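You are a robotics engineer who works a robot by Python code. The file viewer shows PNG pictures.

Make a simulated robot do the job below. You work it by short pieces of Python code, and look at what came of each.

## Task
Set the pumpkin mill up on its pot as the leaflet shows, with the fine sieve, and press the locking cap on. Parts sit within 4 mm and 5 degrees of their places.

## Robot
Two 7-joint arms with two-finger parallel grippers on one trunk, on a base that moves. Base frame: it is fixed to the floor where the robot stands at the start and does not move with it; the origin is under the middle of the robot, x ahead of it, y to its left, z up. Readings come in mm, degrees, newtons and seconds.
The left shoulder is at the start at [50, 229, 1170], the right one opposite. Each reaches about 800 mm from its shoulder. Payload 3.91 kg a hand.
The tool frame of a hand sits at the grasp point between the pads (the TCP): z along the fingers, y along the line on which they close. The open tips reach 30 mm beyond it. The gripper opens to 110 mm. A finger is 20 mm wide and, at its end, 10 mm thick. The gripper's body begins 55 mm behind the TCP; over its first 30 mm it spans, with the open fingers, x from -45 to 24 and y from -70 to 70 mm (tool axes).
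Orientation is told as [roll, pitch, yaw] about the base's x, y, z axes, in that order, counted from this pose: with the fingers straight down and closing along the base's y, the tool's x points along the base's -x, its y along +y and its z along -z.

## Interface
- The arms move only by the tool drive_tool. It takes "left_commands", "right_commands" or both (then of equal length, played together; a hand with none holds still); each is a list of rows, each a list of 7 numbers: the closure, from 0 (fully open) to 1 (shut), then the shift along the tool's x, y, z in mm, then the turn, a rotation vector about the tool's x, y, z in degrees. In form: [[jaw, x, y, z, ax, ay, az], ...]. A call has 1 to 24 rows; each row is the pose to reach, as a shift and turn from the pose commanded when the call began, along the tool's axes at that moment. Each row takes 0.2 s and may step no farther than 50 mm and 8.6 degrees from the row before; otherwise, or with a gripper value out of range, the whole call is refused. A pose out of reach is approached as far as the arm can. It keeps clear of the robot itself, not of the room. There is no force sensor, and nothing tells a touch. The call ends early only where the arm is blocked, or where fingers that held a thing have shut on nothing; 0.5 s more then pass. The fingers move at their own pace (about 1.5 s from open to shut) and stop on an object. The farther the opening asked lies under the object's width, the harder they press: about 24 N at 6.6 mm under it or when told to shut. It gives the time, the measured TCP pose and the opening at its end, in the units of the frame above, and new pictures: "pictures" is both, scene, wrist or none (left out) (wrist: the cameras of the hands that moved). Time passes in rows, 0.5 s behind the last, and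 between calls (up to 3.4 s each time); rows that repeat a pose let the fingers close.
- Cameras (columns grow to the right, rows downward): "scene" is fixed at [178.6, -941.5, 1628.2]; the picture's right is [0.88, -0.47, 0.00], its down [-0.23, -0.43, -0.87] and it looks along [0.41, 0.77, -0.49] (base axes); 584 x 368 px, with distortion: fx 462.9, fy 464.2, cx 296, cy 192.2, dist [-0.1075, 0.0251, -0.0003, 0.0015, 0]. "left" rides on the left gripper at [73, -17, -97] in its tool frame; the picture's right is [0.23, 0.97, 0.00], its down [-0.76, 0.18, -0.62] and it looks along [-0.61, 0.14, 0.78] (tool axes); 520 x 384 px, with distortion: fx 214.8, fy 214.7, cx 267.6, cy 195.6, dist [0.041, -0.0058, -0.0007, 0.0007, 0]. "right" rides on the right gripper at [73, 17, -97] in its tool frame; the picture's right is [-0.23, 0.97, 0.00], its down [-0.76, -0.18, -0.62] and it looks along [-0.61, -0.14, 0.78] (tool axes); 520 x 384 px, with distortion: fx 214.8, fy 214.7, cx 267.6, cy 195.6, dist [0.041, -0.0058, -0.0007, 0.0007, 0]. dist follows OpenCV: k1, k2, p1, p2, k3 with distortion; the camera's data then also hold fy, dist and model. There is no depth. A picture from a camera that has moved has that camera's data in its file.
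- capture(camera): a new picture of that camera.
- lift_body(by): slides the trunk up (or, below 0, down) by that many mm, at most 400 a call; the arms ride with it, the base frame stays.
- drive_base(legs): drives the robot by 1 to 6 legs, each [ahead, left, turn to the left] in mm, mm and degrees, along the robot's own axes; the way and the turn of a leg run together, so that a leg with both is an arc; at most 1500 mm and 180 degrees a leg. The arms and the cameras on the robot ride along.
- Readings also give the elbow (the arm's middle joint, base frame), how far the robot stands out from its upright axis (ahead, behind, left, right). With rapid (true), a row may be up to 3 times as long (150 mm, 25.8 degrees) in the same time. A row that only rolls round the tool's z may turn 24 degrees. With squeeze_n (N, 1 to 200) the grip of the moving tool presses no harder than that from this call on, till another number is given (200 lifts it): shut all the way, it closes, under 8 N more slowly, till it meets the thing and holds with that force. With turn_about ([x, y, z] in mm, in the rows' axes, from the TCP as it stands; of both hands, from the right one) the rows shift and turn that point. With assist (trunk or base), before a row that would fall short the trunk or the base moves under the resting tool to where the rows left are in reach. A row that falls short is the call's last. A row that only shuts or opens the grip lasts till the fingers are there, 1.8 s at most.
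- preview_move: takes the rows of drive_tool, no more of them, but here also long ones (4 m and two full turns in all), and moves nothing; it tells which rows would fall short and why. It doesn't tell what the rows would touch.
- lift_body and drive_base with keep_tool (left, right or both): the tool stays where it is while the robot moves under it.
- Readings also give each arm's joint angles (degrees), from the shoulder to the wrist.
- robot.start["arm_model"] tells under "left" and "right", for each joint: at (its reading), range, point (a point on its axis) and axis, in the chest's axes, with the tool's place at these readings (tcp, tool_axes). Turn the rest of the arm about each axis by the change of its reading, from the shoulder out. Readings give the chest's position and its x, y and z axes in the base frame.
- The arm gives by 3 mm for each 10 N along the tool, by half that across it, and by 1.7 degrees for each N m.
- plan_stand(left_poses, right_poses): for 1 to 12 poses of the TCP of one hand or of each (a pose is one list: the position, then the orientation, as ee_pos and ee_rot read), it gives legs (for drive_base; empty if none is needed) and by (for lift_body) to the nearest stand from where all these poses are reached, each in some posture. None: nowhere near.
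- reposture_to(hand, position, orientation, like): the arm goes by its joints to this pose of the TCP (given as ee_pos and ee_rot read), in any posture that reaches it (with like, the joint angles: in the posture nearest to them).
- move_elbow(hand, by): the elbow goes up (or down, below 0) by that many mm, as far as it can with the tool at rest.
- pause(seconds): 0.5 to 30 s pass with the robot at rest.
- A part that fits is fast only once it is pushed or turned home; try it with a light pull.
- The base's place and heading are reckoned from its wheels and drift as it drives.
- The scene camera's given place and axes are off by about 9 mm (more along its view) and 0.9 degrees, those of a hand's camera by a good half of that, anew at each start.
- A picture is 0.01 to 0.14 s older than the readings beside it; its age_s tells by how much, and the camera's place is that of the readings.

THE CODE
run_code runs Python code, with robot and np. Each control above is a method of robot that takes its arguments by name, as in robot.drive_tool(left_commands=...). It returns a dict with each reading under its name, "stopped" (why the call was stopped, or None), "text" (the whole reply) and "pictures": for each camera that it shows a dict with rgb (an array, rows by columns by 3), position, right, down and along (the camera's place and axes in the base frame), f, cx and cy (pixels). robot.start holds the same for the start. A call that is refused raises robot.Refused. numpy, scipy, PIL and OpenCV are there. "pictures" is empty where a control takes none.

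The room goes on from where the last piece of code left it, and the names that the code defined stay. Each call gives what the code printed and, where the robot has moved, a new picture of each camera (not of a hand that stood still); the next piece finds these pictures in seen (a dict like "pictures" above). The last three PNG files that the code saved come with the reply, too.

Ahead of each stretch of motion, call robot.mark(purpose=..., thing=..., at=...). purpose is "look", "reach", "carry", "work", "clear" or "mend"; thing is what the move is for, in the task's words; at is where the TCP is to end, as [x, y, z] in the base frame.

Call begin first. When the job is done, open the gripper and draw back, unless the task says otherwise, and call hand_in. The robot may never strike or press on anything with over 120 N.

Request:
begin()

```text
The code runs in /workdir/runs/start0.
time_s: 0.0
left_ee_pos: [311.9, 166.3, 1145.2]
left_ee_rot: [-0.1, 0.0, 0.1]
left_width: 110.1
left_joint angles: [101.3, 46.9, -66.4, 125.7, -63.8, 110.2, -94.8]
left_elbow: [267.9, 443.8, 1225.2]
right_ee_pos: [393.1, -137.0, 1136.2]
right_ee_rot: [0.0, 0.1, 0.0]
right_width: 109.8
right_joint angles: [93.3, 35.4, -64.2, 108.7, -77.7, 115.2, -103.4]
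right_elbow: [312.2, -394.9, 1195.8]
trunk travel left (down, up): [-390.0, 113.0]
robot x, y, heading: [0.5, 0.3, 0.2]
stands out: [438.0, 295.0, 511.0, 462.0]
chest position: [1.7, -0.4, 1169.3]
chest axes: [[1.0, 0.0, 0.0], [0.0, 1.0, 0.0], [0.0, 0.0, 1.0]]
at 0 s; pictures: scene, right, left
```

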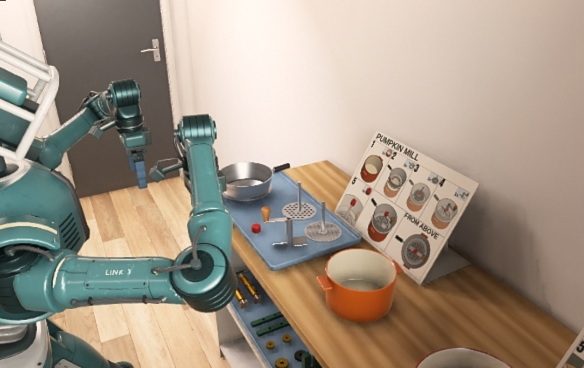

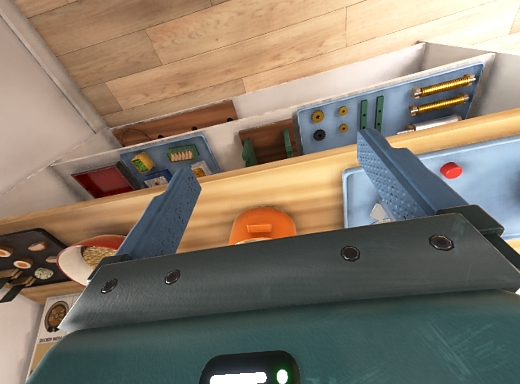

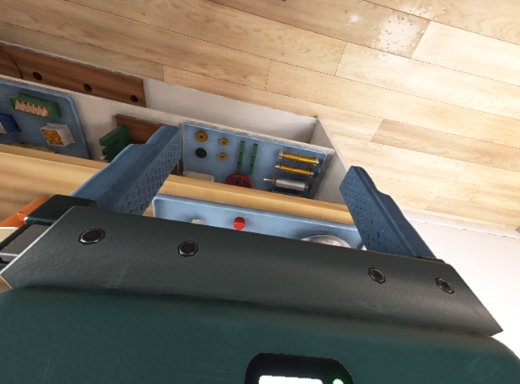

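```python
from PIL import Image
import cv2, os
print(os.getcwd())
s=robot.start
print(s.keys())
print(s['text'])
for k,v in s['pictures'].items():
    print(k,{a:(b if a!='rgb' else b.shape) for a,b in v.items()})
print(s['arm_model'])
def crop(pic,box,scale,name):
    im=Image.fromarray(pic['rgb'] if isinstance(pic,dict) else pic).crop(box)
    im=im.resize((int(im.width*scale),int(im.height*scale)),Image.LANCZOS); im.save(name)
sc=s['pictures']['scene']
crop(sc,(325,120,490,295),6,'a.png')
crop(sc,(205,150,405,330),5.5,'b.png')
```

```text
/workdir/runs/start0
dict_keys(['stopped', 'text', 'time_s', 'left_ee_pos', 'left_ee_rot', 'left_width', 'left_joint angles', 'left_elbow', 'right_ee_pos', 'right_ee_rot', 'right_width', 'right_joint angles', 'right_elbow', 'trunk travel left (down, up)', 'robot x, y, heading', 'stands out', 'chest position', 'chest axes', 'pictures', 'arm_model'])
time_s: 0.0
left_ee_pos: [311.9, 166.3, 1145.2]
left_ee_rot: [-0.1, 0.0, 0.1]
left_width: 110.1
left_joint angles: [101.3, 46.9, -66.4, 125.7, -63.8, 110.2, -94.8]
left_elbow: [267.9, 443.8, 1225.2]
right_ee_pos: [393.1, -137.0, 1136.2]
right_ee_rot: [0.0, 0.1, 0.0]
right_width: 109.8
right_joint angles: [93.3, 35.4, -64.2, 108.7, -77.7, 115.2, -103.4]
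right_elbow: [312.2, -394.9, 1195.8]
trunk travel left (down, up): [-390.0, 113.0]
robot x, y, heading: [0.5, 0.3, 0.2]
stands out: [438.0, 295.0, 511.0, 462.0]
chest position: [1.7, -0.4, 1169.3]
chest axes: [[1.0, 0.0, 0.0], [0.0, 1.0, 0.0], [0.0, 0.0, 1.0]]
scene {'position': array([ 178.6, -941.5, 1628.2]), 'right': array([ 0.8807, -0.4737,  0.    ]), 'down': array([-0.232 , -0.4312, -0.8719]), 'along': array([ 0.4131,  0.7679, -0.4896]), 'f': 462.9, 'cx': 296.0, 'cy': 192.2, 'fy': 464.2, 'dist': array([-0.1075,  0.0251, -0.0003,  0.0015,  0.    ]), 'model': 'radial', 'age_s': 0.048, 'rgb': (368, 584, 3)}
right {'position': array([ 321. , -118.8, 1233.9]), 'right': array([0.2267, 0.9739, 0.0018]), 'down': array([ 0.7602, -0.1781,  0.6249]), 'along': array([ 0.609 , -0.1403, -0.7807]), 'f': 214.8, 'cx': 267.6, 'cy': 195.6, 'fy': 214.7, 'dist': array([ 0.041 , -0.0058, -0.0007,  0.0007,  0.    ]), 'model': 'radial', 'age_s': 0.043, 'rgb': (384, 520, 3)}
left {'position': array([ 237.9,  151.1, 1241.7]), 'right': array([-0.2273,  0.9738, -0.    ]), 'down': array([0.7617, 0.1778, 0.6231]), 'along': array([ 0.6068,  0.1417, -0.7822]), 'f': 214.8, 'cx': 267.6, 'cy': 195.6, 'fy': 214.7, 'dist': array([ 0.041 , -0.0058, -0.0007,  0.0007,  0.    ]), 'model': 'radial', 'age_s': 0.047, 'rgb': (384, 520, 3)}
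{'left': {'at': [101.26, 46.94, -66.43, 125.71, -63.84, 110.25, -94.77], 'range': [[-66.0, 170.0], [-23.0, 147.0], [-147.0, 147.0], [2.0, 144.0], [-164.0, 164.0], [-115.0, 115.0], [-172.0, 172.0]], 'point': [[50.0, 164.6, 0.0], [50.0, 229.0, 0.0], [112.3, 297.0, 12.4], [269.1, 443.0, 51.8], [294.4, 357.8, 93.4], [310.5, 167.2, 164.1], [310.5, 167.1, 109.1]], 'axis': [[0.0, -1.0, 0.0], [-0.1953, 0.0, 0.9807], [-0.6696, -0.7307, -0.1333], [0.4656, -0.273, -0.8418], [-0.079, 0.9346, -0.3468], [0.9964, 0.0843, 0.0001], [-0.0002, 0.0008, 1.0]], 'slides': [False, False, False, False, False, False, False], 'tcp': [310.5, 167.0, -25.9], 'tool_axes': [[-1.0, -0.0011, -0.0002], [-0.0011, 1.0, -0.0008], [0.0002, -0.0008, -1.0]]}, 'right': {'at': [93.29, 35.41, -64.18, 108.68, -77.68, 115.16, -103.38], 'range': [[-66.0, 170.0], [-23.0, 147.0], [-147.0, 147.0], [2.0, 144.0], [-164.0, 164.0], [-115.0, 115.0], [-172.0, 172.0]], 'point': [[50.0, -164.6, 0.0], [50.0, -229.0, 0.0], [125.7, -282.9, 4.4], [312.2, -394.0, 23.8], [350.8, -315.7, 68.5], [393.5, -136.1, 155.2], [393.5, -136.0, 100.2]], 'axis': [[0.0, -1.0, 0.0], [0.0574, 0.0, -0.9983], [0.8137, -0.5794, 0.0468], [-0.3036, -0.3549, 0.8842], [0.209, 0.8806, 0.4253], [-0.973, 0.231, 0.0], [0.0, 0.0001, -1.0]], 'slides': [False, False, False, False, False, False, False], 'tcp': [393.5, -136.0, -34.8], 'tool_axes': [[-1.0, -0.0004, 0.0], [-0.0004, 1.0, 0.0001], [0.0, 0.0001, -1.0]]}}
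at 0 s; pictures: a.png, b.png
```

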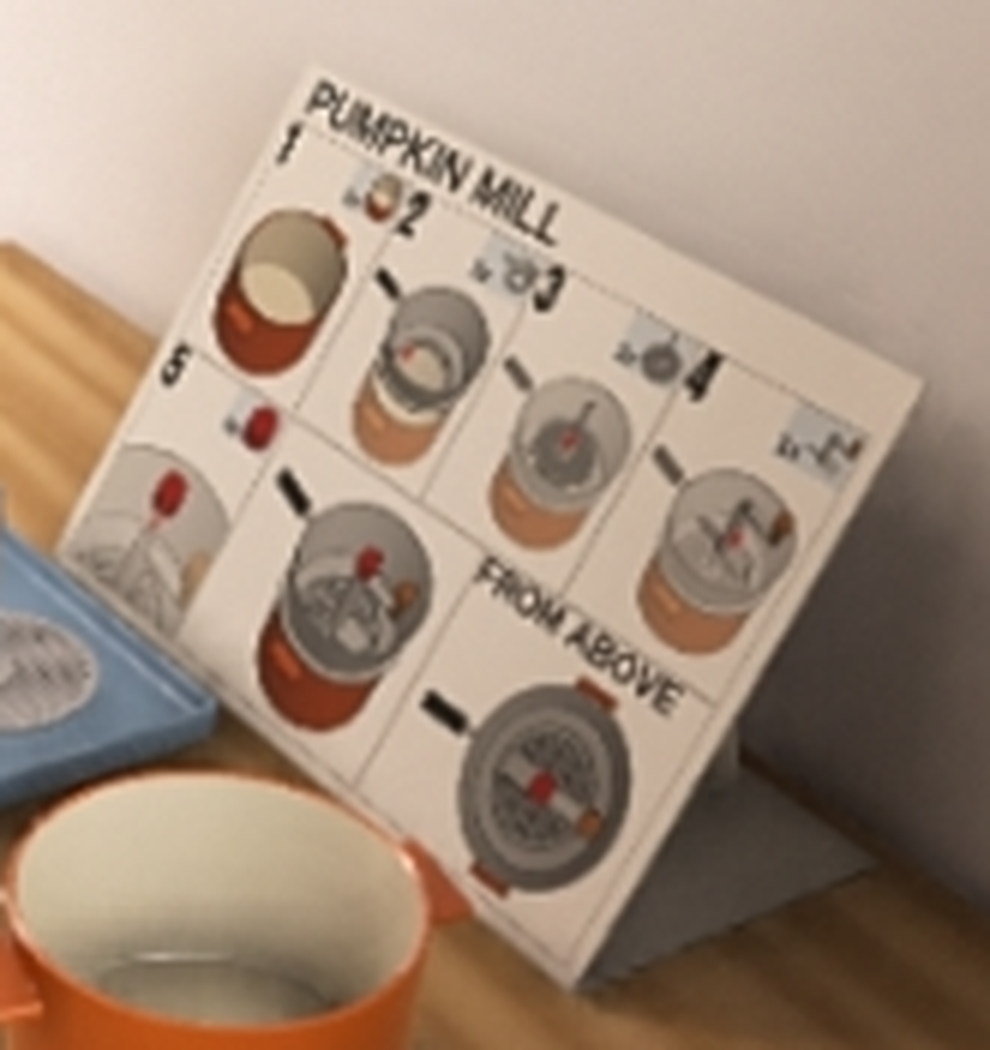

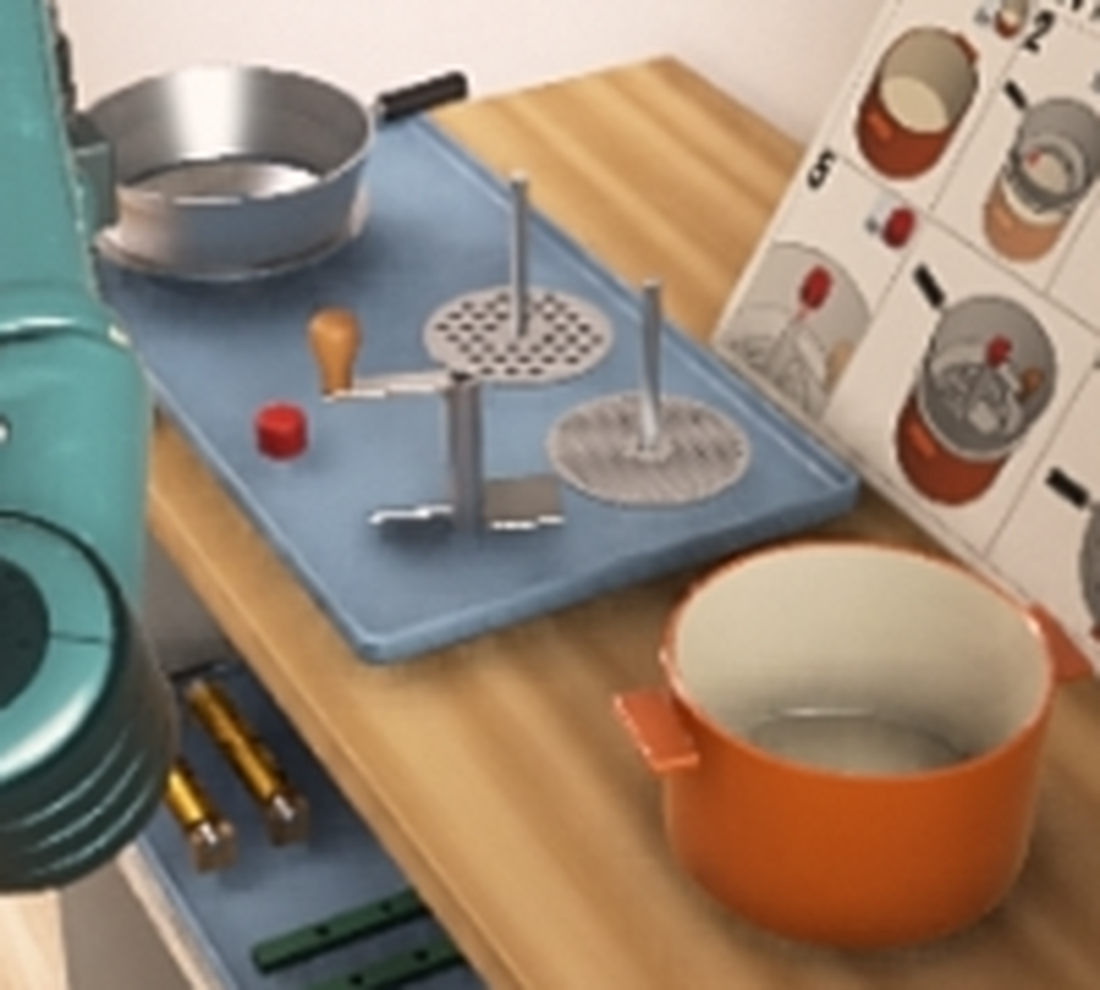

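```python
from scipy.spatial.transform import Rotation as Rot
from scipy.optimize import least_squares
def Kd(p): return np.array([[p['f'],0,p['cx']],[0,p['fy'],p['cy']],[0,0,1.]]), np.array(p['dist'],float)
def Rc(p): return np.array([p['right'],p['down'],p['along']],float).T
def ray(p,uv):
    K,d=Kd(p); uv=np.array(uv,float).reshape(-1,1,2)
    n=cv2.undistortPointsIter(uv,K,d,None,None,(cv2.TERM_CRITERIA_COUNT|cv2.TERM_CRITERIA_EPS,50,1e-9)).reshape(-1,2)
    r=np.c_[n,np.ones(len(n))]@Rc(p).T
    r/=np.linalg.norm(r,axis=1)[:,None]
    return r if len(r)>1 else r[0]
def proj(p,X):
    K,d=Kd(p); X=np.array(X,float).reshape(-1,3)
    c=(X-p['position'])@Rc(p)
    uv,_=cv2.projectPoints(c,np.zeros(3),np.zeros(3),K,d)
    uv=uv.reshape(-1,2)
    return uv if len(uv)>1 else uv[0]
def onz(p,uv,z):
    r=ray(p,uv); o=np.array(p['position'])
    if r.ndim==1: return o+r*(z-o[2])/r[2]
    return o+r*((z-o[2])/r[:,2])[:,None]
def tri(obs):
    A=np.zeros((3,3));b=np.zeros(3)
    for p,uv in obs:
        r=ray(p,uv);M=np.eye(3)-np.outer(r,r);A+=M;b+=M@p['position']
    X=np.linalg.solve(A,b)
    return X,[np.round(proj(p,X)-uv,1) for p,uv in obs]
def avgcap(cam,n=6):
    ims=[];
    for i in range(n):
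        r=robot.capture(camera=cam); p=r['pictures'][cam]; ims.append(p['rgb'].astype(float))
    p=dict(p); p['rgb']=np.clip(np.mean(ims,0),0,255).astype(np.uint8); p['sd']=np.std(ims,0).mean()
    return p,r
S0,r=avgcap('scene',3); print(S0['sd'],r.keys(), r['text'])
R0,_=avgcap('right',1);L0,_=avgcap('left',1)
src=np.float32([[325+312/6,120+65/6],[325+928/6,120+378/6],[325+572/6,120+990/6],[325+45/6,120+560/6]])-0.5
dst=np.float32([[0,0],[1200,0],[1200,900],[0,900]])
H=cv2.getPerspectiveTransform(src,dst)
Image.fromarray(cv2.warpPerspective(S0['rgb'],H,(1200,900),flags=cv2.INTER_LANCZOS4)).save('a.png')
crop(R0,(200,100,520,260),4,'b.png')
crop(L0,(130,160,400,270),4,'c.png')
```

```text
0.5353580835380097 dict_keys(['stopped', 'text', 'taken', 'pictures']) taken
at 0 s; pictures: a.png, b.png, c.png
```

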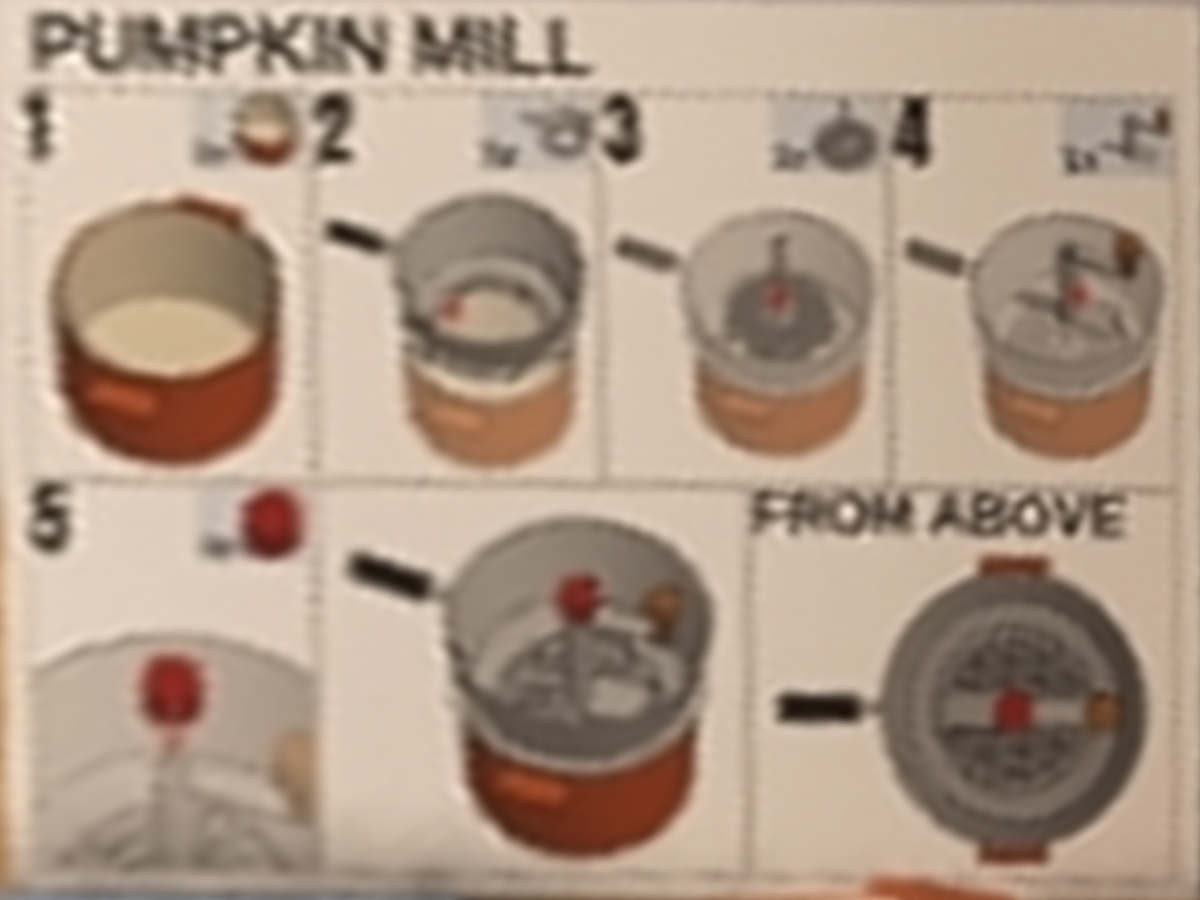

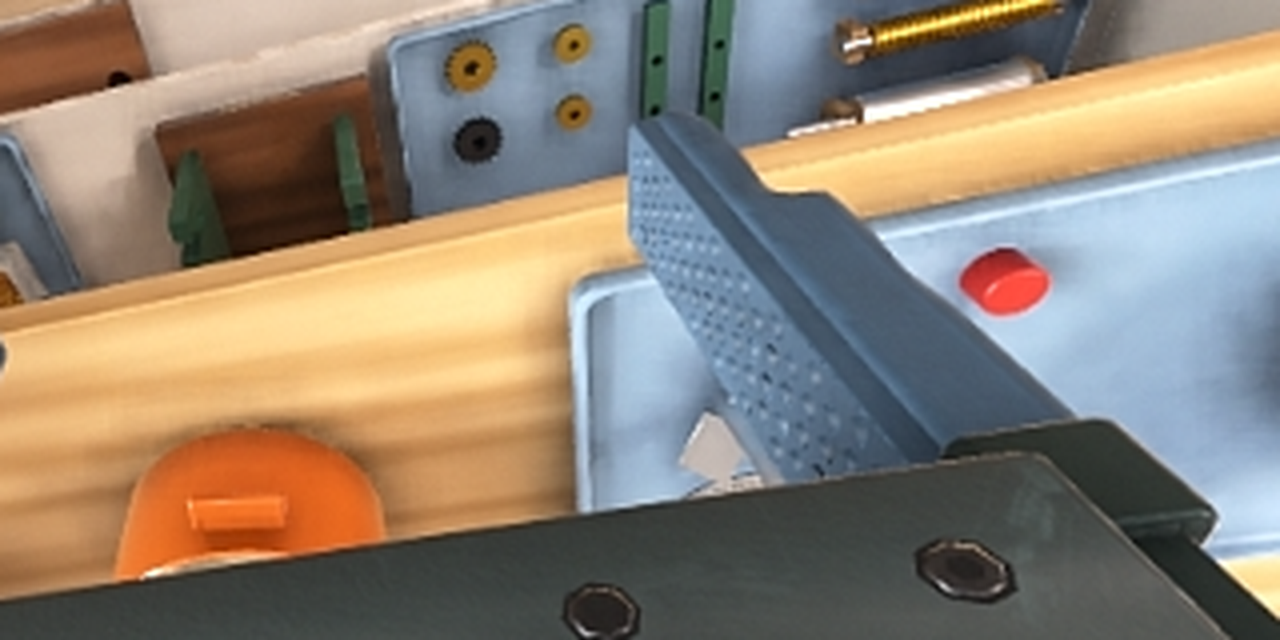

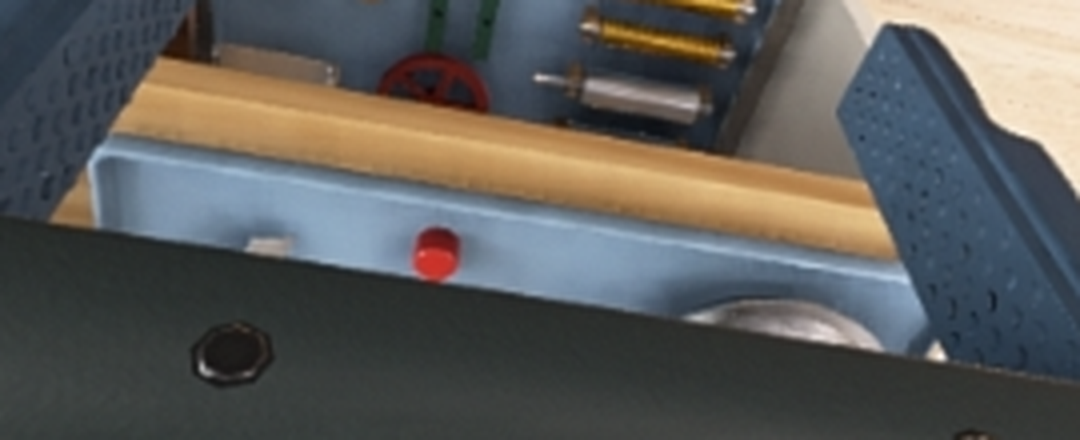

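```python
def cs(x,y): return np.array([205+x/5.5-.5,150+y/5.5-.5])
def cr(x,y): return np.array([200+x/4-.5,100+y/4-.5])
def cl(x,y): return np.array([130+x/4-.5,160+y/4-.5])
print('cap top',tri([(S0,cs(281,419)),(R0,cr(1013,290)),(L0,cl(434,264))]))
print('cap top',tri([(R0,cr(1013,290)),(L0,cl(434,264))]))
print('tray corner',tri([(S0,cs(368,648)),(R0,cr(578,290)),(L0,cl(98,152))]))
print('pot handle L',tri([(S0,cs(616,700)),(R0,cr(286,508))]))
print('pot handle R',tri([(S0,cs(658,765)),(R0,cr(190,510))]))
for z in (800,):
  for n,q in dict(fine=(648,447),coarse=(518,333),crank=(466,530),cap=(281,445),bowl=(235,230),pot=(850,845)).items(): print(n,onz(S0,cs(*q),z))
```

```text
cap top (array([635.89839674, 172.0359083 , 857.70429736]), [array([-0.1, -5.6]), array([-9.7, -0. ]), array([ 2. , -3.2])])
cap top (array([617.10680657, 167.48321536, 886.26052042]), [array([0.2, 0.4]), array([ 0. , -0.3])])
tray corner (array([596.68247497, -27.74852987, 846.5179611 ]), [array([ 0.9, -5. ]), array([-5.4,  0.6]), array([ 3.1, -4. ])])
pot handle L (array([ 645.37066916, -190.60770538,  908.61300525]), [array([ 2.3, -4. ]), array([-2. , -4.8])])
pot handle R (array([ 636.01587829, -240.26446742,  910.4745148 ]), [array([ 2.1, -3.3]), array([-1.5, -3.9])])
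fine [832.63095008  97.32716777 800.        ]
coarse [826.56437999 243.6299887  800.        ]
crank [702.1345104   75.13288127 800.        ]
cap [646.05083209 199.79551007 800.        ]
bowl [722.74892246 448.12247903 800.        ]
pot [ 744.44254361 -232.36726504  800.        ]
at 0 s; pictures: none, as the robot has not moved
```

```python
from PIL import ImageDraw
def gcrop(pic,box,scale,name,step=10,pts=None,curves=None,gain=1.0):
    rgb=pic['rgb'] if isinstance(pic,dict) else pic
    if gain!=1.0: rgb=(255*(rgb/255.)**(1/gain)).astype(np.uint8)
    im=Image.fromarray(rgb).crop(box)
    im=im.resize((int(im.width*scale),int(im.height*scale)),Image.BICUBIC)
    d=ImageDraw.Draw(im,'RGBA')
    T=lambda u,v:((u-box[0]+.5)*scale,(v-box[1]+.5)*scale)
    if step:
        for u in range(-(-box[0]//step)*step,box[2],step):
            x,_=T(u,0); d.line([(x,0),(x,8)],fill=(255,255,0,255)); d.text((x+2,8),str(u),fill=(255,255,0,255),stroke_width=1,stroke_fill=(0,0,0,255))
            for v in range(-(-box[1]//step)*step,box[3],step):
                x,y=T(u,v); d.line([(x-2,y),(x+2,y)],fill=(0,255,255,170)); d.line([(x,y-2),(x,y+2)],fill=(0,255,255,170))
        for v in range(-(-box[1]//step)*step,box[3],step):
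            _,y=T(0,v); d.line([(0,y),(8,y)],fill=(255,255,0,255)); d.text((10,y-5),str(v),fill=(255,255,0,255),stroke_width=1,stroke_fill=(0,0,0,255))
    if pts is not None:
        for u,v in np.array(pts).reshape(-1,2):
            x,y=T(u,v); d.ellipse([x-2,y-2,x+2,y+2],fill=(255,0,255,255))
    if curves is not None:
        for c in curves:
            d.line([T(u,v) for u,v in np.array(c).reshape(-1,2)],fill=(0,255,0,200),width=1)
    if name: im.save(name)
    return im
gcrop(S0,(215,260,335,368),9,'a.png')
gcrop(R0,(290,60,490,200),6,'b.png')
gcrop(L0,(145,110,335,240),6,'c.png')
```

```text
at 0 s; pictures: a.png, b.png, c.png
```

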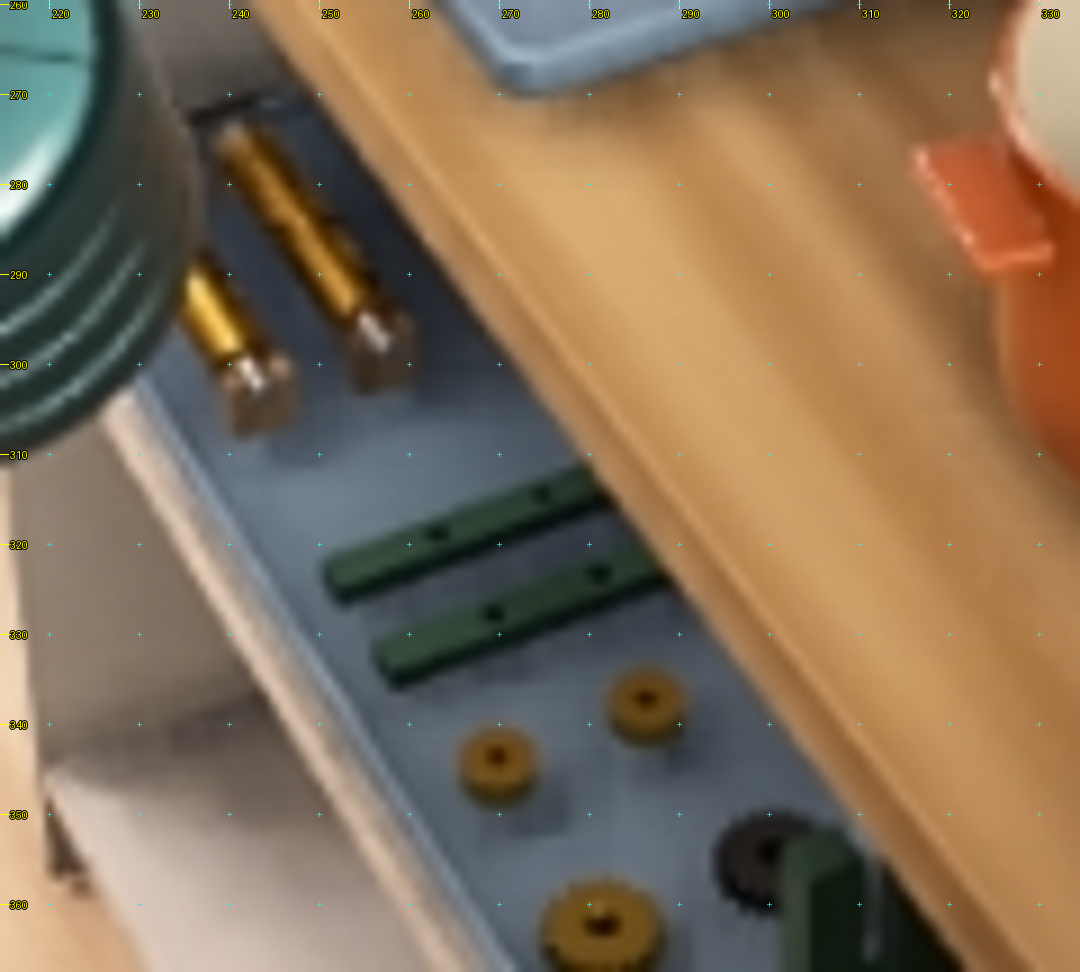

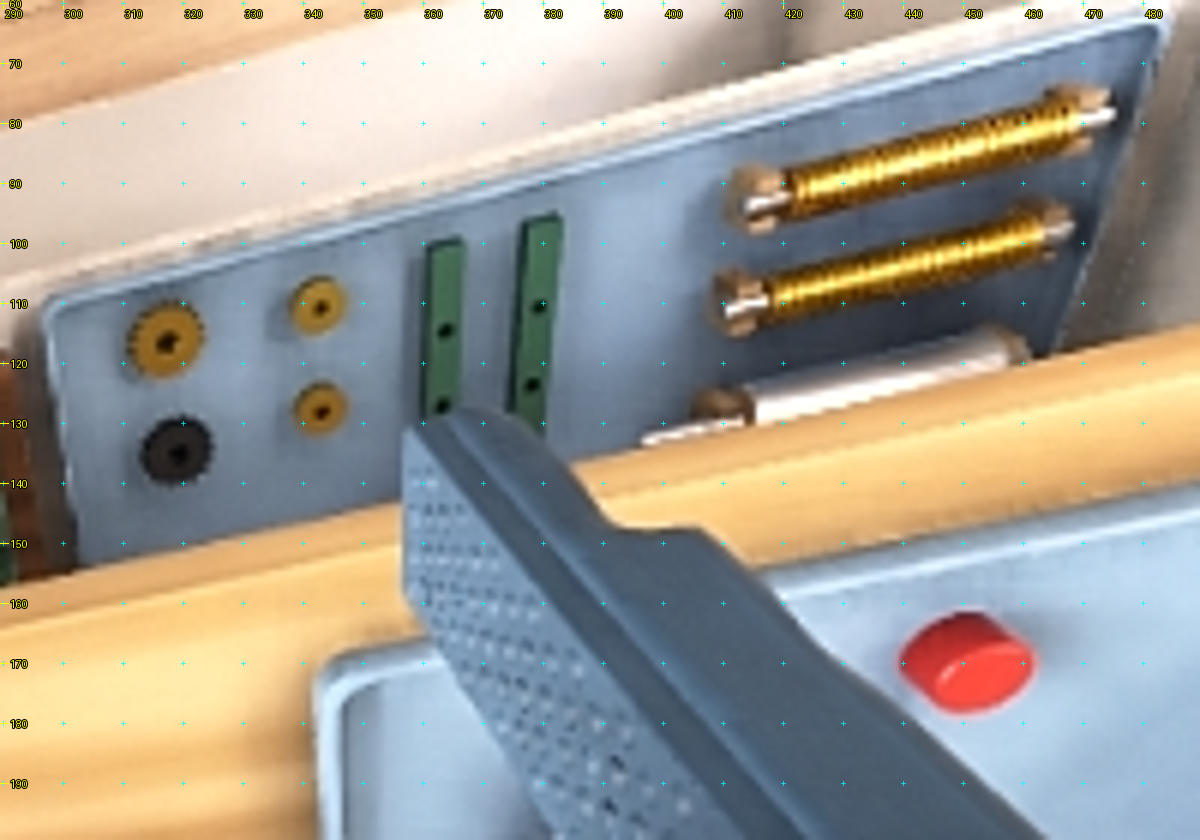

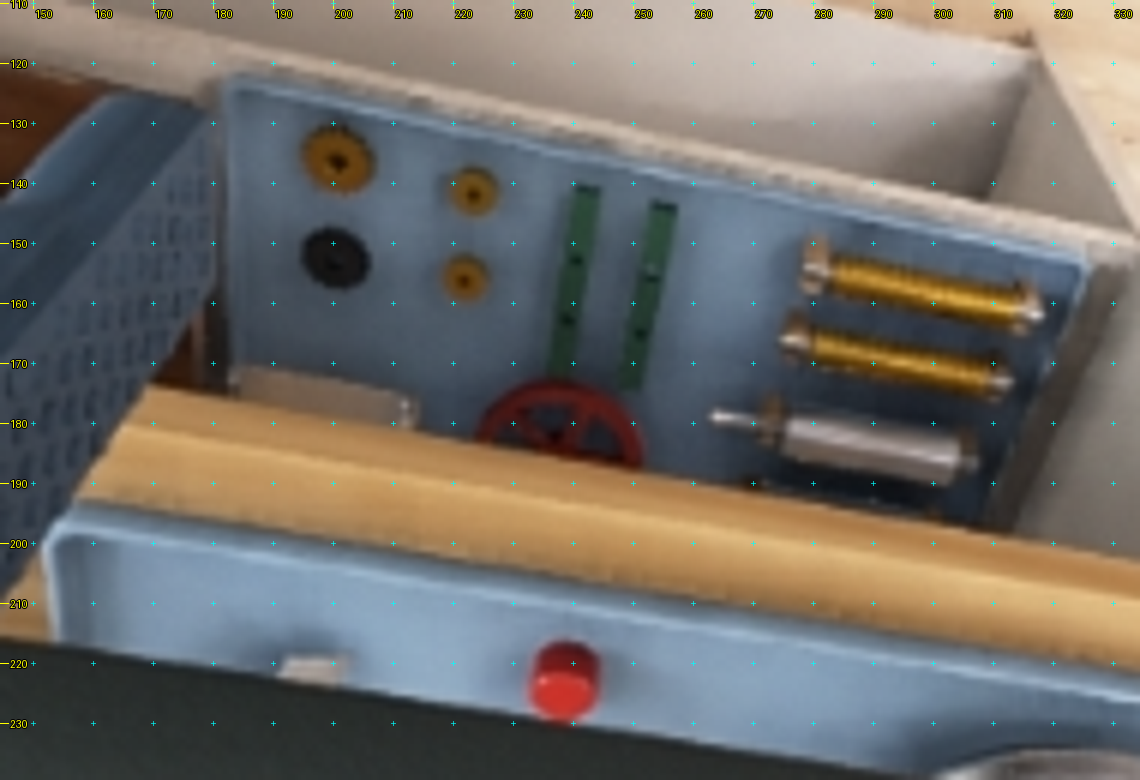

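```python
R_BASE=np.diag([-1.,1,-1])
def Rtool(rpy): return Rot.from_euler('xyz',rpy,degrees=True).as_matrix()@R_BASE
def rpy_of(R): return Rot.from_matrix(R@R_BASE).as_euler('xyz',degrees=True)
Rl=Rtool(s['left_ee_rot']);pl=np.array(s['left_ee_pos'])
tips=np.array([[x,y,30] for x in(-10,10) for y in (-65,-55,55,65)],float)
gcrop(S0,(100,110,200,200),10,'a.png',pts=proj(S0,pl+tips@Rl.T))
gcrop(S0,(212,152,302,212),13,'b.png')
Rr=Rtool(s['right_ee_rot']);pr=np.array(s['right_ee_pos'])
a=gcrop(L0,(130,100,410,220),4,None,step=20,pts=proj(L0,pl+tips@Rl.T));b=gcrop(R0,(130,100,410,220),4,None,step=20,pts=proj(R0,pr+tips@Rr.T))
def vstack(ims,name):
    W=max(i.width for i in ims);Hh=sum(i.height for i in ims);o=Image.new('RGB',(W,Hh));y=0
    for i in ims:o.paste(i,(0,y));y+=i.height
    o.save(name)
def hstack(ims,name):
    W=sum(i.width for i in ims);Hh=max(i.height for i in ims);o=Image.new('RGB',(W,Hh));x=0
    for i in ims:o.paste(i,(x,0));x+=i.width
    o.save(name)
vstack([a,b],'c.png')
print(Rl.T@(L0['position']-pl),Rl.T@Rc(L0)); print(Rr.T@(R0['position']-pr),Rr.T@Rc(R0))
```

```text
[ 74.02641628 -15.23922378 -96.47354949] [[ 0.22560005 -0.76200916 -0.60704639]
 [ 0.97419375  0.17538253  0.1420057 ]
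 [-0.00170029 -0.62340705  0.78195334]]
[ 72.27040877  18.2        -97.57401302] [[-0.22669651 -0.75910819 -0.61036165]
 [ 0.9739     -0.1781     -0.1403    ]
 [-0.00219566 -0.62622585  0.77963591]]
at 0 s; pictures: a.png, b.png, c.png
```

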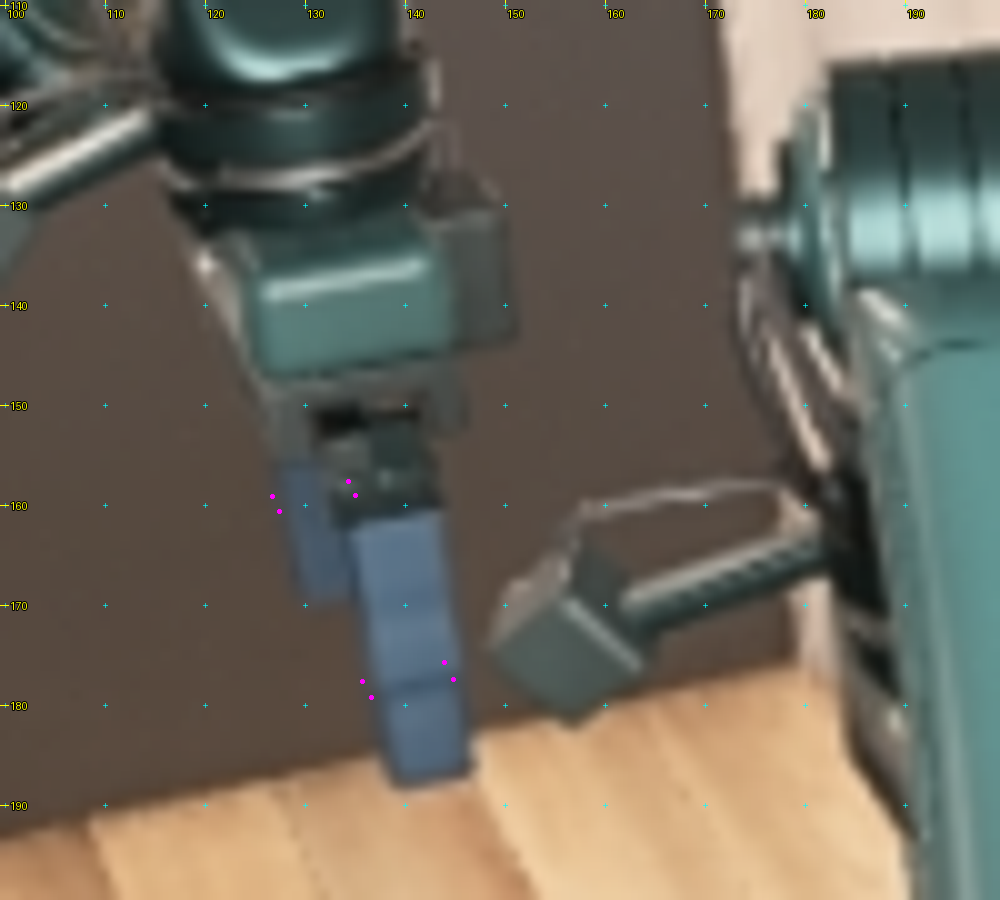

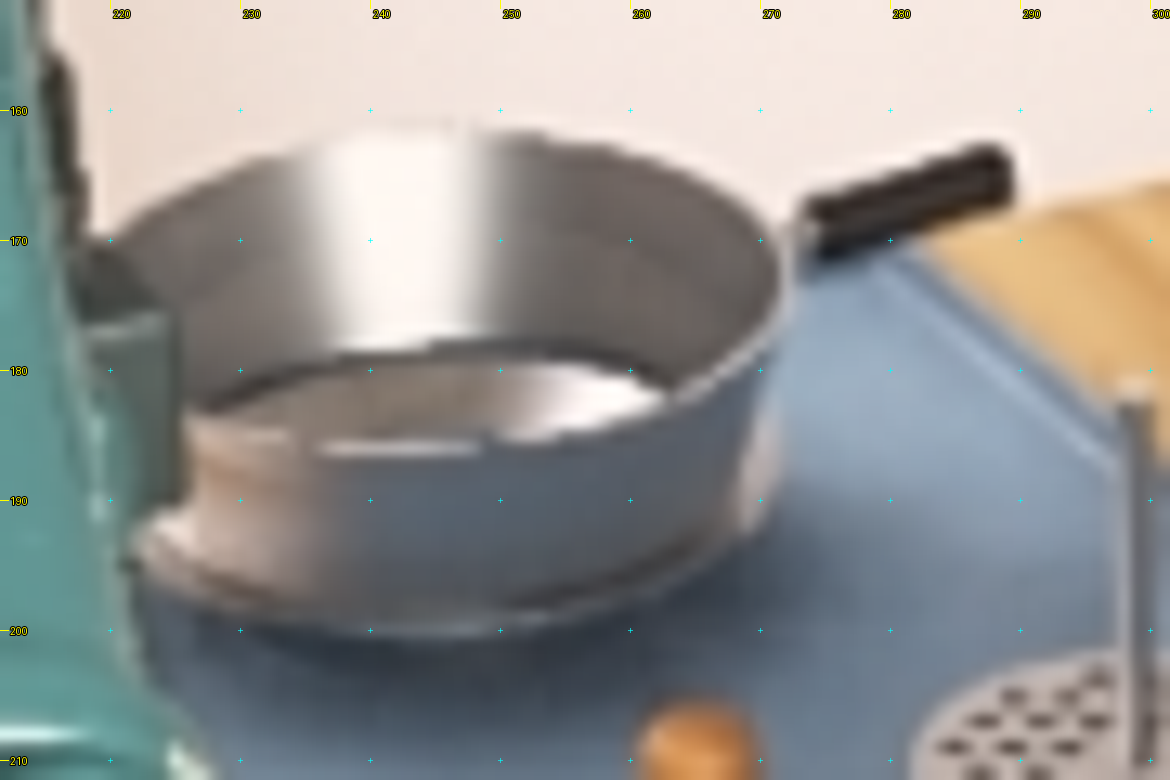

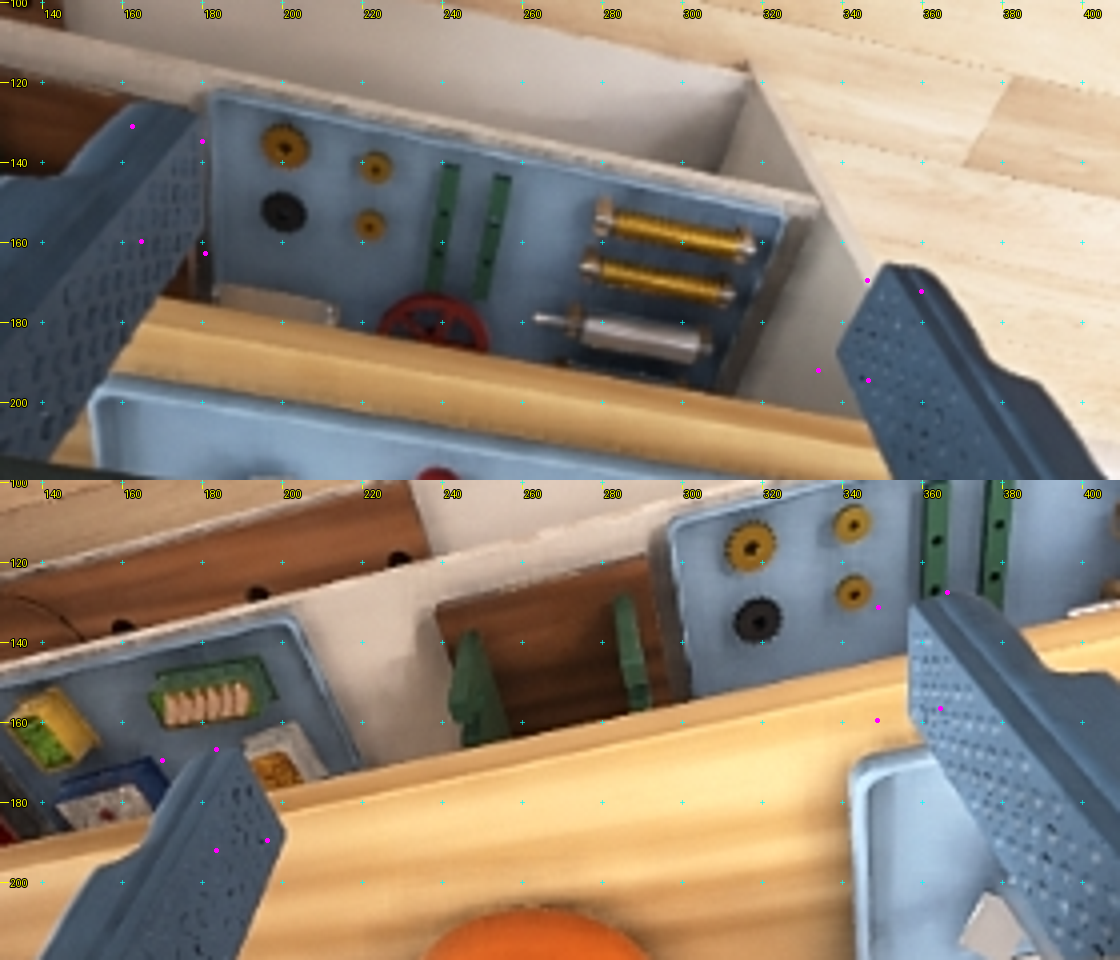

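```python
def mount(h):
    sg=1 if h=='right' else -1
    a=np.radians(13.0)*sg;t=np.radians(38.6)
    e=np.array([np.cos(a),np.sin(a),0]);z=np.array([0,0,1.])
    right=np.array([-np.sin(a),np.cos(a),0]);along=-np.sin(t)*e+np.cos(t)*z;down=np.cross(along,right)
    return 75*e-97*z,np.array([right,down,along]).T
def orth(R):
    u,_,v=np.linalg.svd(R);return u@v
def toolpose(p,h):
    t,Rm=mount(h);R=orth(Rc(p))@Rm.T;return np.array(p['position'])-R@t,R
for p,h in((L0,'left'),(R0,'right')):
    t,R=toolpose(p,h);print(t,rpy_of(R))
S0['cam']='scene';L0['cam']='left';R0['cam']='right'
CAL={k:np.zeros(6) for k in('scene','left','right')}
def C(p,cal=None):
    c=(cal or CAL)[p['cam']];R0_=orth(Rc(p));R=R0_@Rot.from_rotvec(np.radians(c[:3])).as_matrix()
    q=dict(p);q['position']=np.array(p['position'])+R0_@c[3:];q['right'],q['down'],q['along']=R.T;return q
def fproj(p,X):
    c=(np.atleast_2d(X)-p['position'])@Rc(p);x=c[:,0]/c[:,2];y=c[:,1]/c[:,2];k1,k2,p1,p2,k3=p['dist'];r2=x*x+y*y;f=1+k1*r2+k2*r2*r2
    return np.c_[p['f']*(x*f+2*p1*x*y+p2*(r2+2*x*x))+p['cx'],p['fy']*(y*f+p1*(r2+2*y*y)+2*p2*x*y)+p['cy']]
def G(box,sc): return lambda x,y:np.array([box[0]+x/sc-.5,box[1]+y/sc-.5])
gs=G((215,260),9);gr=G((290,60),6);gl=G((145,110),6)
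OBS={'g1':[(S0,gs(602,925)),(R0,gr(168,342)),(L0,gl(338,161))],
'g2':[(S0,gs(770,853)),(R0,gr(179,454)),(L0,gl(335,262))],
'g3':[(S0,gs(497,757)),(R0,gr(321,308)),(L0,gl(474,194))],
'g4':[(S0,gs(646,698)),(R0,gr(322,412)),(L0,gl(464,281))],
'h1':[(S0,gs(494,612)),(R0,gr(445,330)),(L0,gl(576,260))],
'h2':[(S0,gs(599,573)),(R0,gr(442,405)),(L0,gl(568,319))],
'h3':[(S0,gs(437,534)),(R0,gr(539,307)),(L0,gl(651,277))],
'h4':[(S0,gs(541,496)),(R0,gr(532,384)),(L0,gl(640,334))],
'captop':[(S0,cs(281,419)),(R0,gr(980,679)),(L0,gl(563,697))],
'ph1':[(S0,gs(917,150)),(R0,cr(286,508))],
'ph2':[(S0,gs(985,262)),(R0,cr(190,510))],
}
g1=G((130,100),4);g2=G((100,110),10)
FIX=[] # (pic, world point, uv, sigma)
tl,Rl=toolpose(L0,'left');tr,Rr=toolpose(R0,'right')
FIX+=[(L0,tl+Rl@[10,55,30],g1(884,263),1.5),(L0,tl+Rl@[-10,55,30],g1(836,350),1.5),(L0,tl+Rl@[10,-55,30],g1(200,112),1.5),(L0,tl+Rl@[-10,-55,30],g1(204,228),1.5)]
FIX+=[(R0,tr+Rr@[10,55,30],g1(909,607-480),1.5),(R0,tr+Rr@[-10,55,30],g1(909,717-480),1.5),(R0,tr+Rr@[10,-55,30],g1(240,748-480),1.5),(R0,tr+Rr@[-10,-55,30],g1(287,834-480),1.5)]
FIX+=[(S0,tl+Rl@[0,-65,30],g2(430,783),.7),(S0,tl+Rl@[10,55,30],g2(302,604),1)]
def BA(OBS,FIX,extra=None,ex0=(),verbose=True):
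    names=list(OBS);cams=['scene','left','right']
    X0=[tri([(C(p),uv) for p,uv in OBS[n]])[0] for n in names]
    x0=np.r_[np.concatenate([CAL[c] for c in cams]),np.ravel(X0),ex0]
    def un(x): return {c:x[6*i:6*i+6] for i,c in enumerate(cams)},dict(zip(names,x[18:18+3*len(names)].reshape(-1,3))),x[18+3*len(names):]
    def f(x):
        cal,P,e=un(x);cache={}
        def CC(p):
            if id(p) not in cache: cache[id(p)]=C(p,cal)
            return cache[id(p)]
        r=[cal['scene']/[.6,.6,.6,6,6,10],cal['left']/[.4,.4,.4,3,3,5],cal['right']/[.4,.4,.4,3,3,5]]
        for n in names:
            for p,uv in OBS[n]: r.append((fproj(CC(p),P[n])[0]-uv)/.5)
        for p,X,uv,sg in FIX: r.append((fproj(CC(p),X)[0]-uv)/sg)
        if extra: r.append(extra(CC,P,e))
        return np.concatenate(r)
    o=least_squares(f,x0,loss='soft_l1',f_scale=2.)
    cal,P,e=un(o.x)
    sd=np.sqrt(np.diag(np.linalg.pinv(o.jac.T@o.jac)))
    if verbose:
        for i,c in enumerate(cams):print(c,cal[c].round(2),'sd',sd[6*i:6*i+6].round(2))
        for n in names[:40]:print(n,P[n].round(1),[tuple((fproj(C(p,cal),P[n])[0]-uv).round(1).tolist()) for p,uv in OBS[n]])
        print([tuple((fproj(C(p,cal),X)[0]-uv).round(1).tolist()) for p,X,uv,sg in FIX])
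    return cal,P,e,sd
np.set_printoptions(suppress=True,precision=2,linewidth=160)
cal,P,e,sd=BA(OBS,FIX,extra=lambda CC,P,e:np.array([P['h1'][2]-P[k][2] for k in('h2','h3','h4')]+[P['g3'][2]-P['g4'][2]]))
CAL=cal
```

```text
[ 310.83990356  168.12918736 1144.62385851] [-0.01186956  0.05699683  0.13974641]
[ 394.20991802 -135.66132117 1136.99796828] [ 0.08388413 -0.09598887 -0.10330318]
scene [ 1.   -0.35 -0.36  2.35 -6.43 -0.48] sd [0.26 0.25 0.26 5.04 5.19 8.49]
left [ 0.16  0.23 -0.01  0.01  2.65  4.05] sd [0.26 0.3  0.28 0.98 0.86 1.18]
right [-0.53 -0.37  0.06 -1.61 -0.06  1.07] sd [0.28 0.26 0.22 0.9  0.86 1.2 ]
g1 [620.2 -13.4 466.6] [(-0.2, 0.1), (-0.0, 0.1), (0.0, 0.2)]
g2 [689.5 -12.6 468.1] [(0.1, -0.1), (0.0, -0.1), (-0.0, -0.1)]
g3 [619.4  71.6 472.1] [(-0.2, -0.0), (-0.1, 0.0), (-0.0, 0.1)]
g4 [681.7  71.8 472.2] [(-0.0, 0.1), (-0.0, 0.0), (0.1, 0.0)]
h1 [651.  141.5 468.8] [(-0.1, 0.2), (0.0, 0.2), (0.1, -0.0)]
h2 [696.3 142.3 468.8] [(-0.1, 0.1), (0.1, 0.1), (-0.1, 0.0)]
h3 [650.3 191.8 468.8] [(0.1, -0.2), (-0.1, 0.1), (0.2, -0.4)]
h4 [695.7 192.2 468.8] [(0.0, -0.2), (-0.1, 0.1), (0.0, -0.2)]
captop [631.7 171.5 874.6] [(0.2, 0.1), (0.1, -0.2), (-0.1, 0.1)]
ph1 [ 635.5 -189.3  936.1] [(0.2, -0.4), (-0.1, -0.4)]
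ph2 [ 627.5 -237.2  935.4] [(0.0, -0.0), (-0.0, -0.0)]
[(0.2, -1.0), (-0.7, 0.9), (0.3, -0.0), (0.1, 0.6), (0.4, -0.7), (-0.5, 0.4), (-0.3, -0.0), (0.4, 1.3), (-0.1, 0.3), (-0.3, 0.1)]
at 0 s; pictures: none, as the robot has not moved
```

```python
gcrop(S0,(310,240,410,330),11,'a.png')
gcrop(S0,(245,175,350,260),11,'b.png')
S=C(S0)
print('table edge',onz(S,[gs(290,20),gs(1060,965)],850))
print('table edge R',onz(C(R0),[gr(0,637),gr(1200,380)],850))
print('table edge L',onz(C(L0),[gl(125,425),gl(1140,625)],850))
for n,q in dict(fine=(648,447),coarse=(518,333),crank=(466,530),cap=(281,445)).items(): print(n,onz(S,cs(*q),856))
print('leaflet bottom',onz(S,src[2:],850))
print('table far corner',onz(S,cs(667,57),850))
```

```text
table edge [[ 548.94   47.58  850.  ]
 [ 567.16 -378.71  850.  ]]
table edge R [[ 557.74 -131.39  850.  ]
 [ 554.57  220.57  850.  ]]
table edge L [[552.36  -1.83 850.  ]
 [560.84 398.61 850.  ]]
fine [812.69  78.33 856.  ]
coarse [807.2  222.28 856.  ]
crank [685.95  53.8  856.  ]
cap [631.6  174.95 856.  ]
leaflet bottom [[ 913.08 -256.46  850.  ]
 [ 901.03  164.39  850.  ]]
table far corner [1100.99  536.44  850.  ]
at 0 s; pictures: a.png, b.png
```

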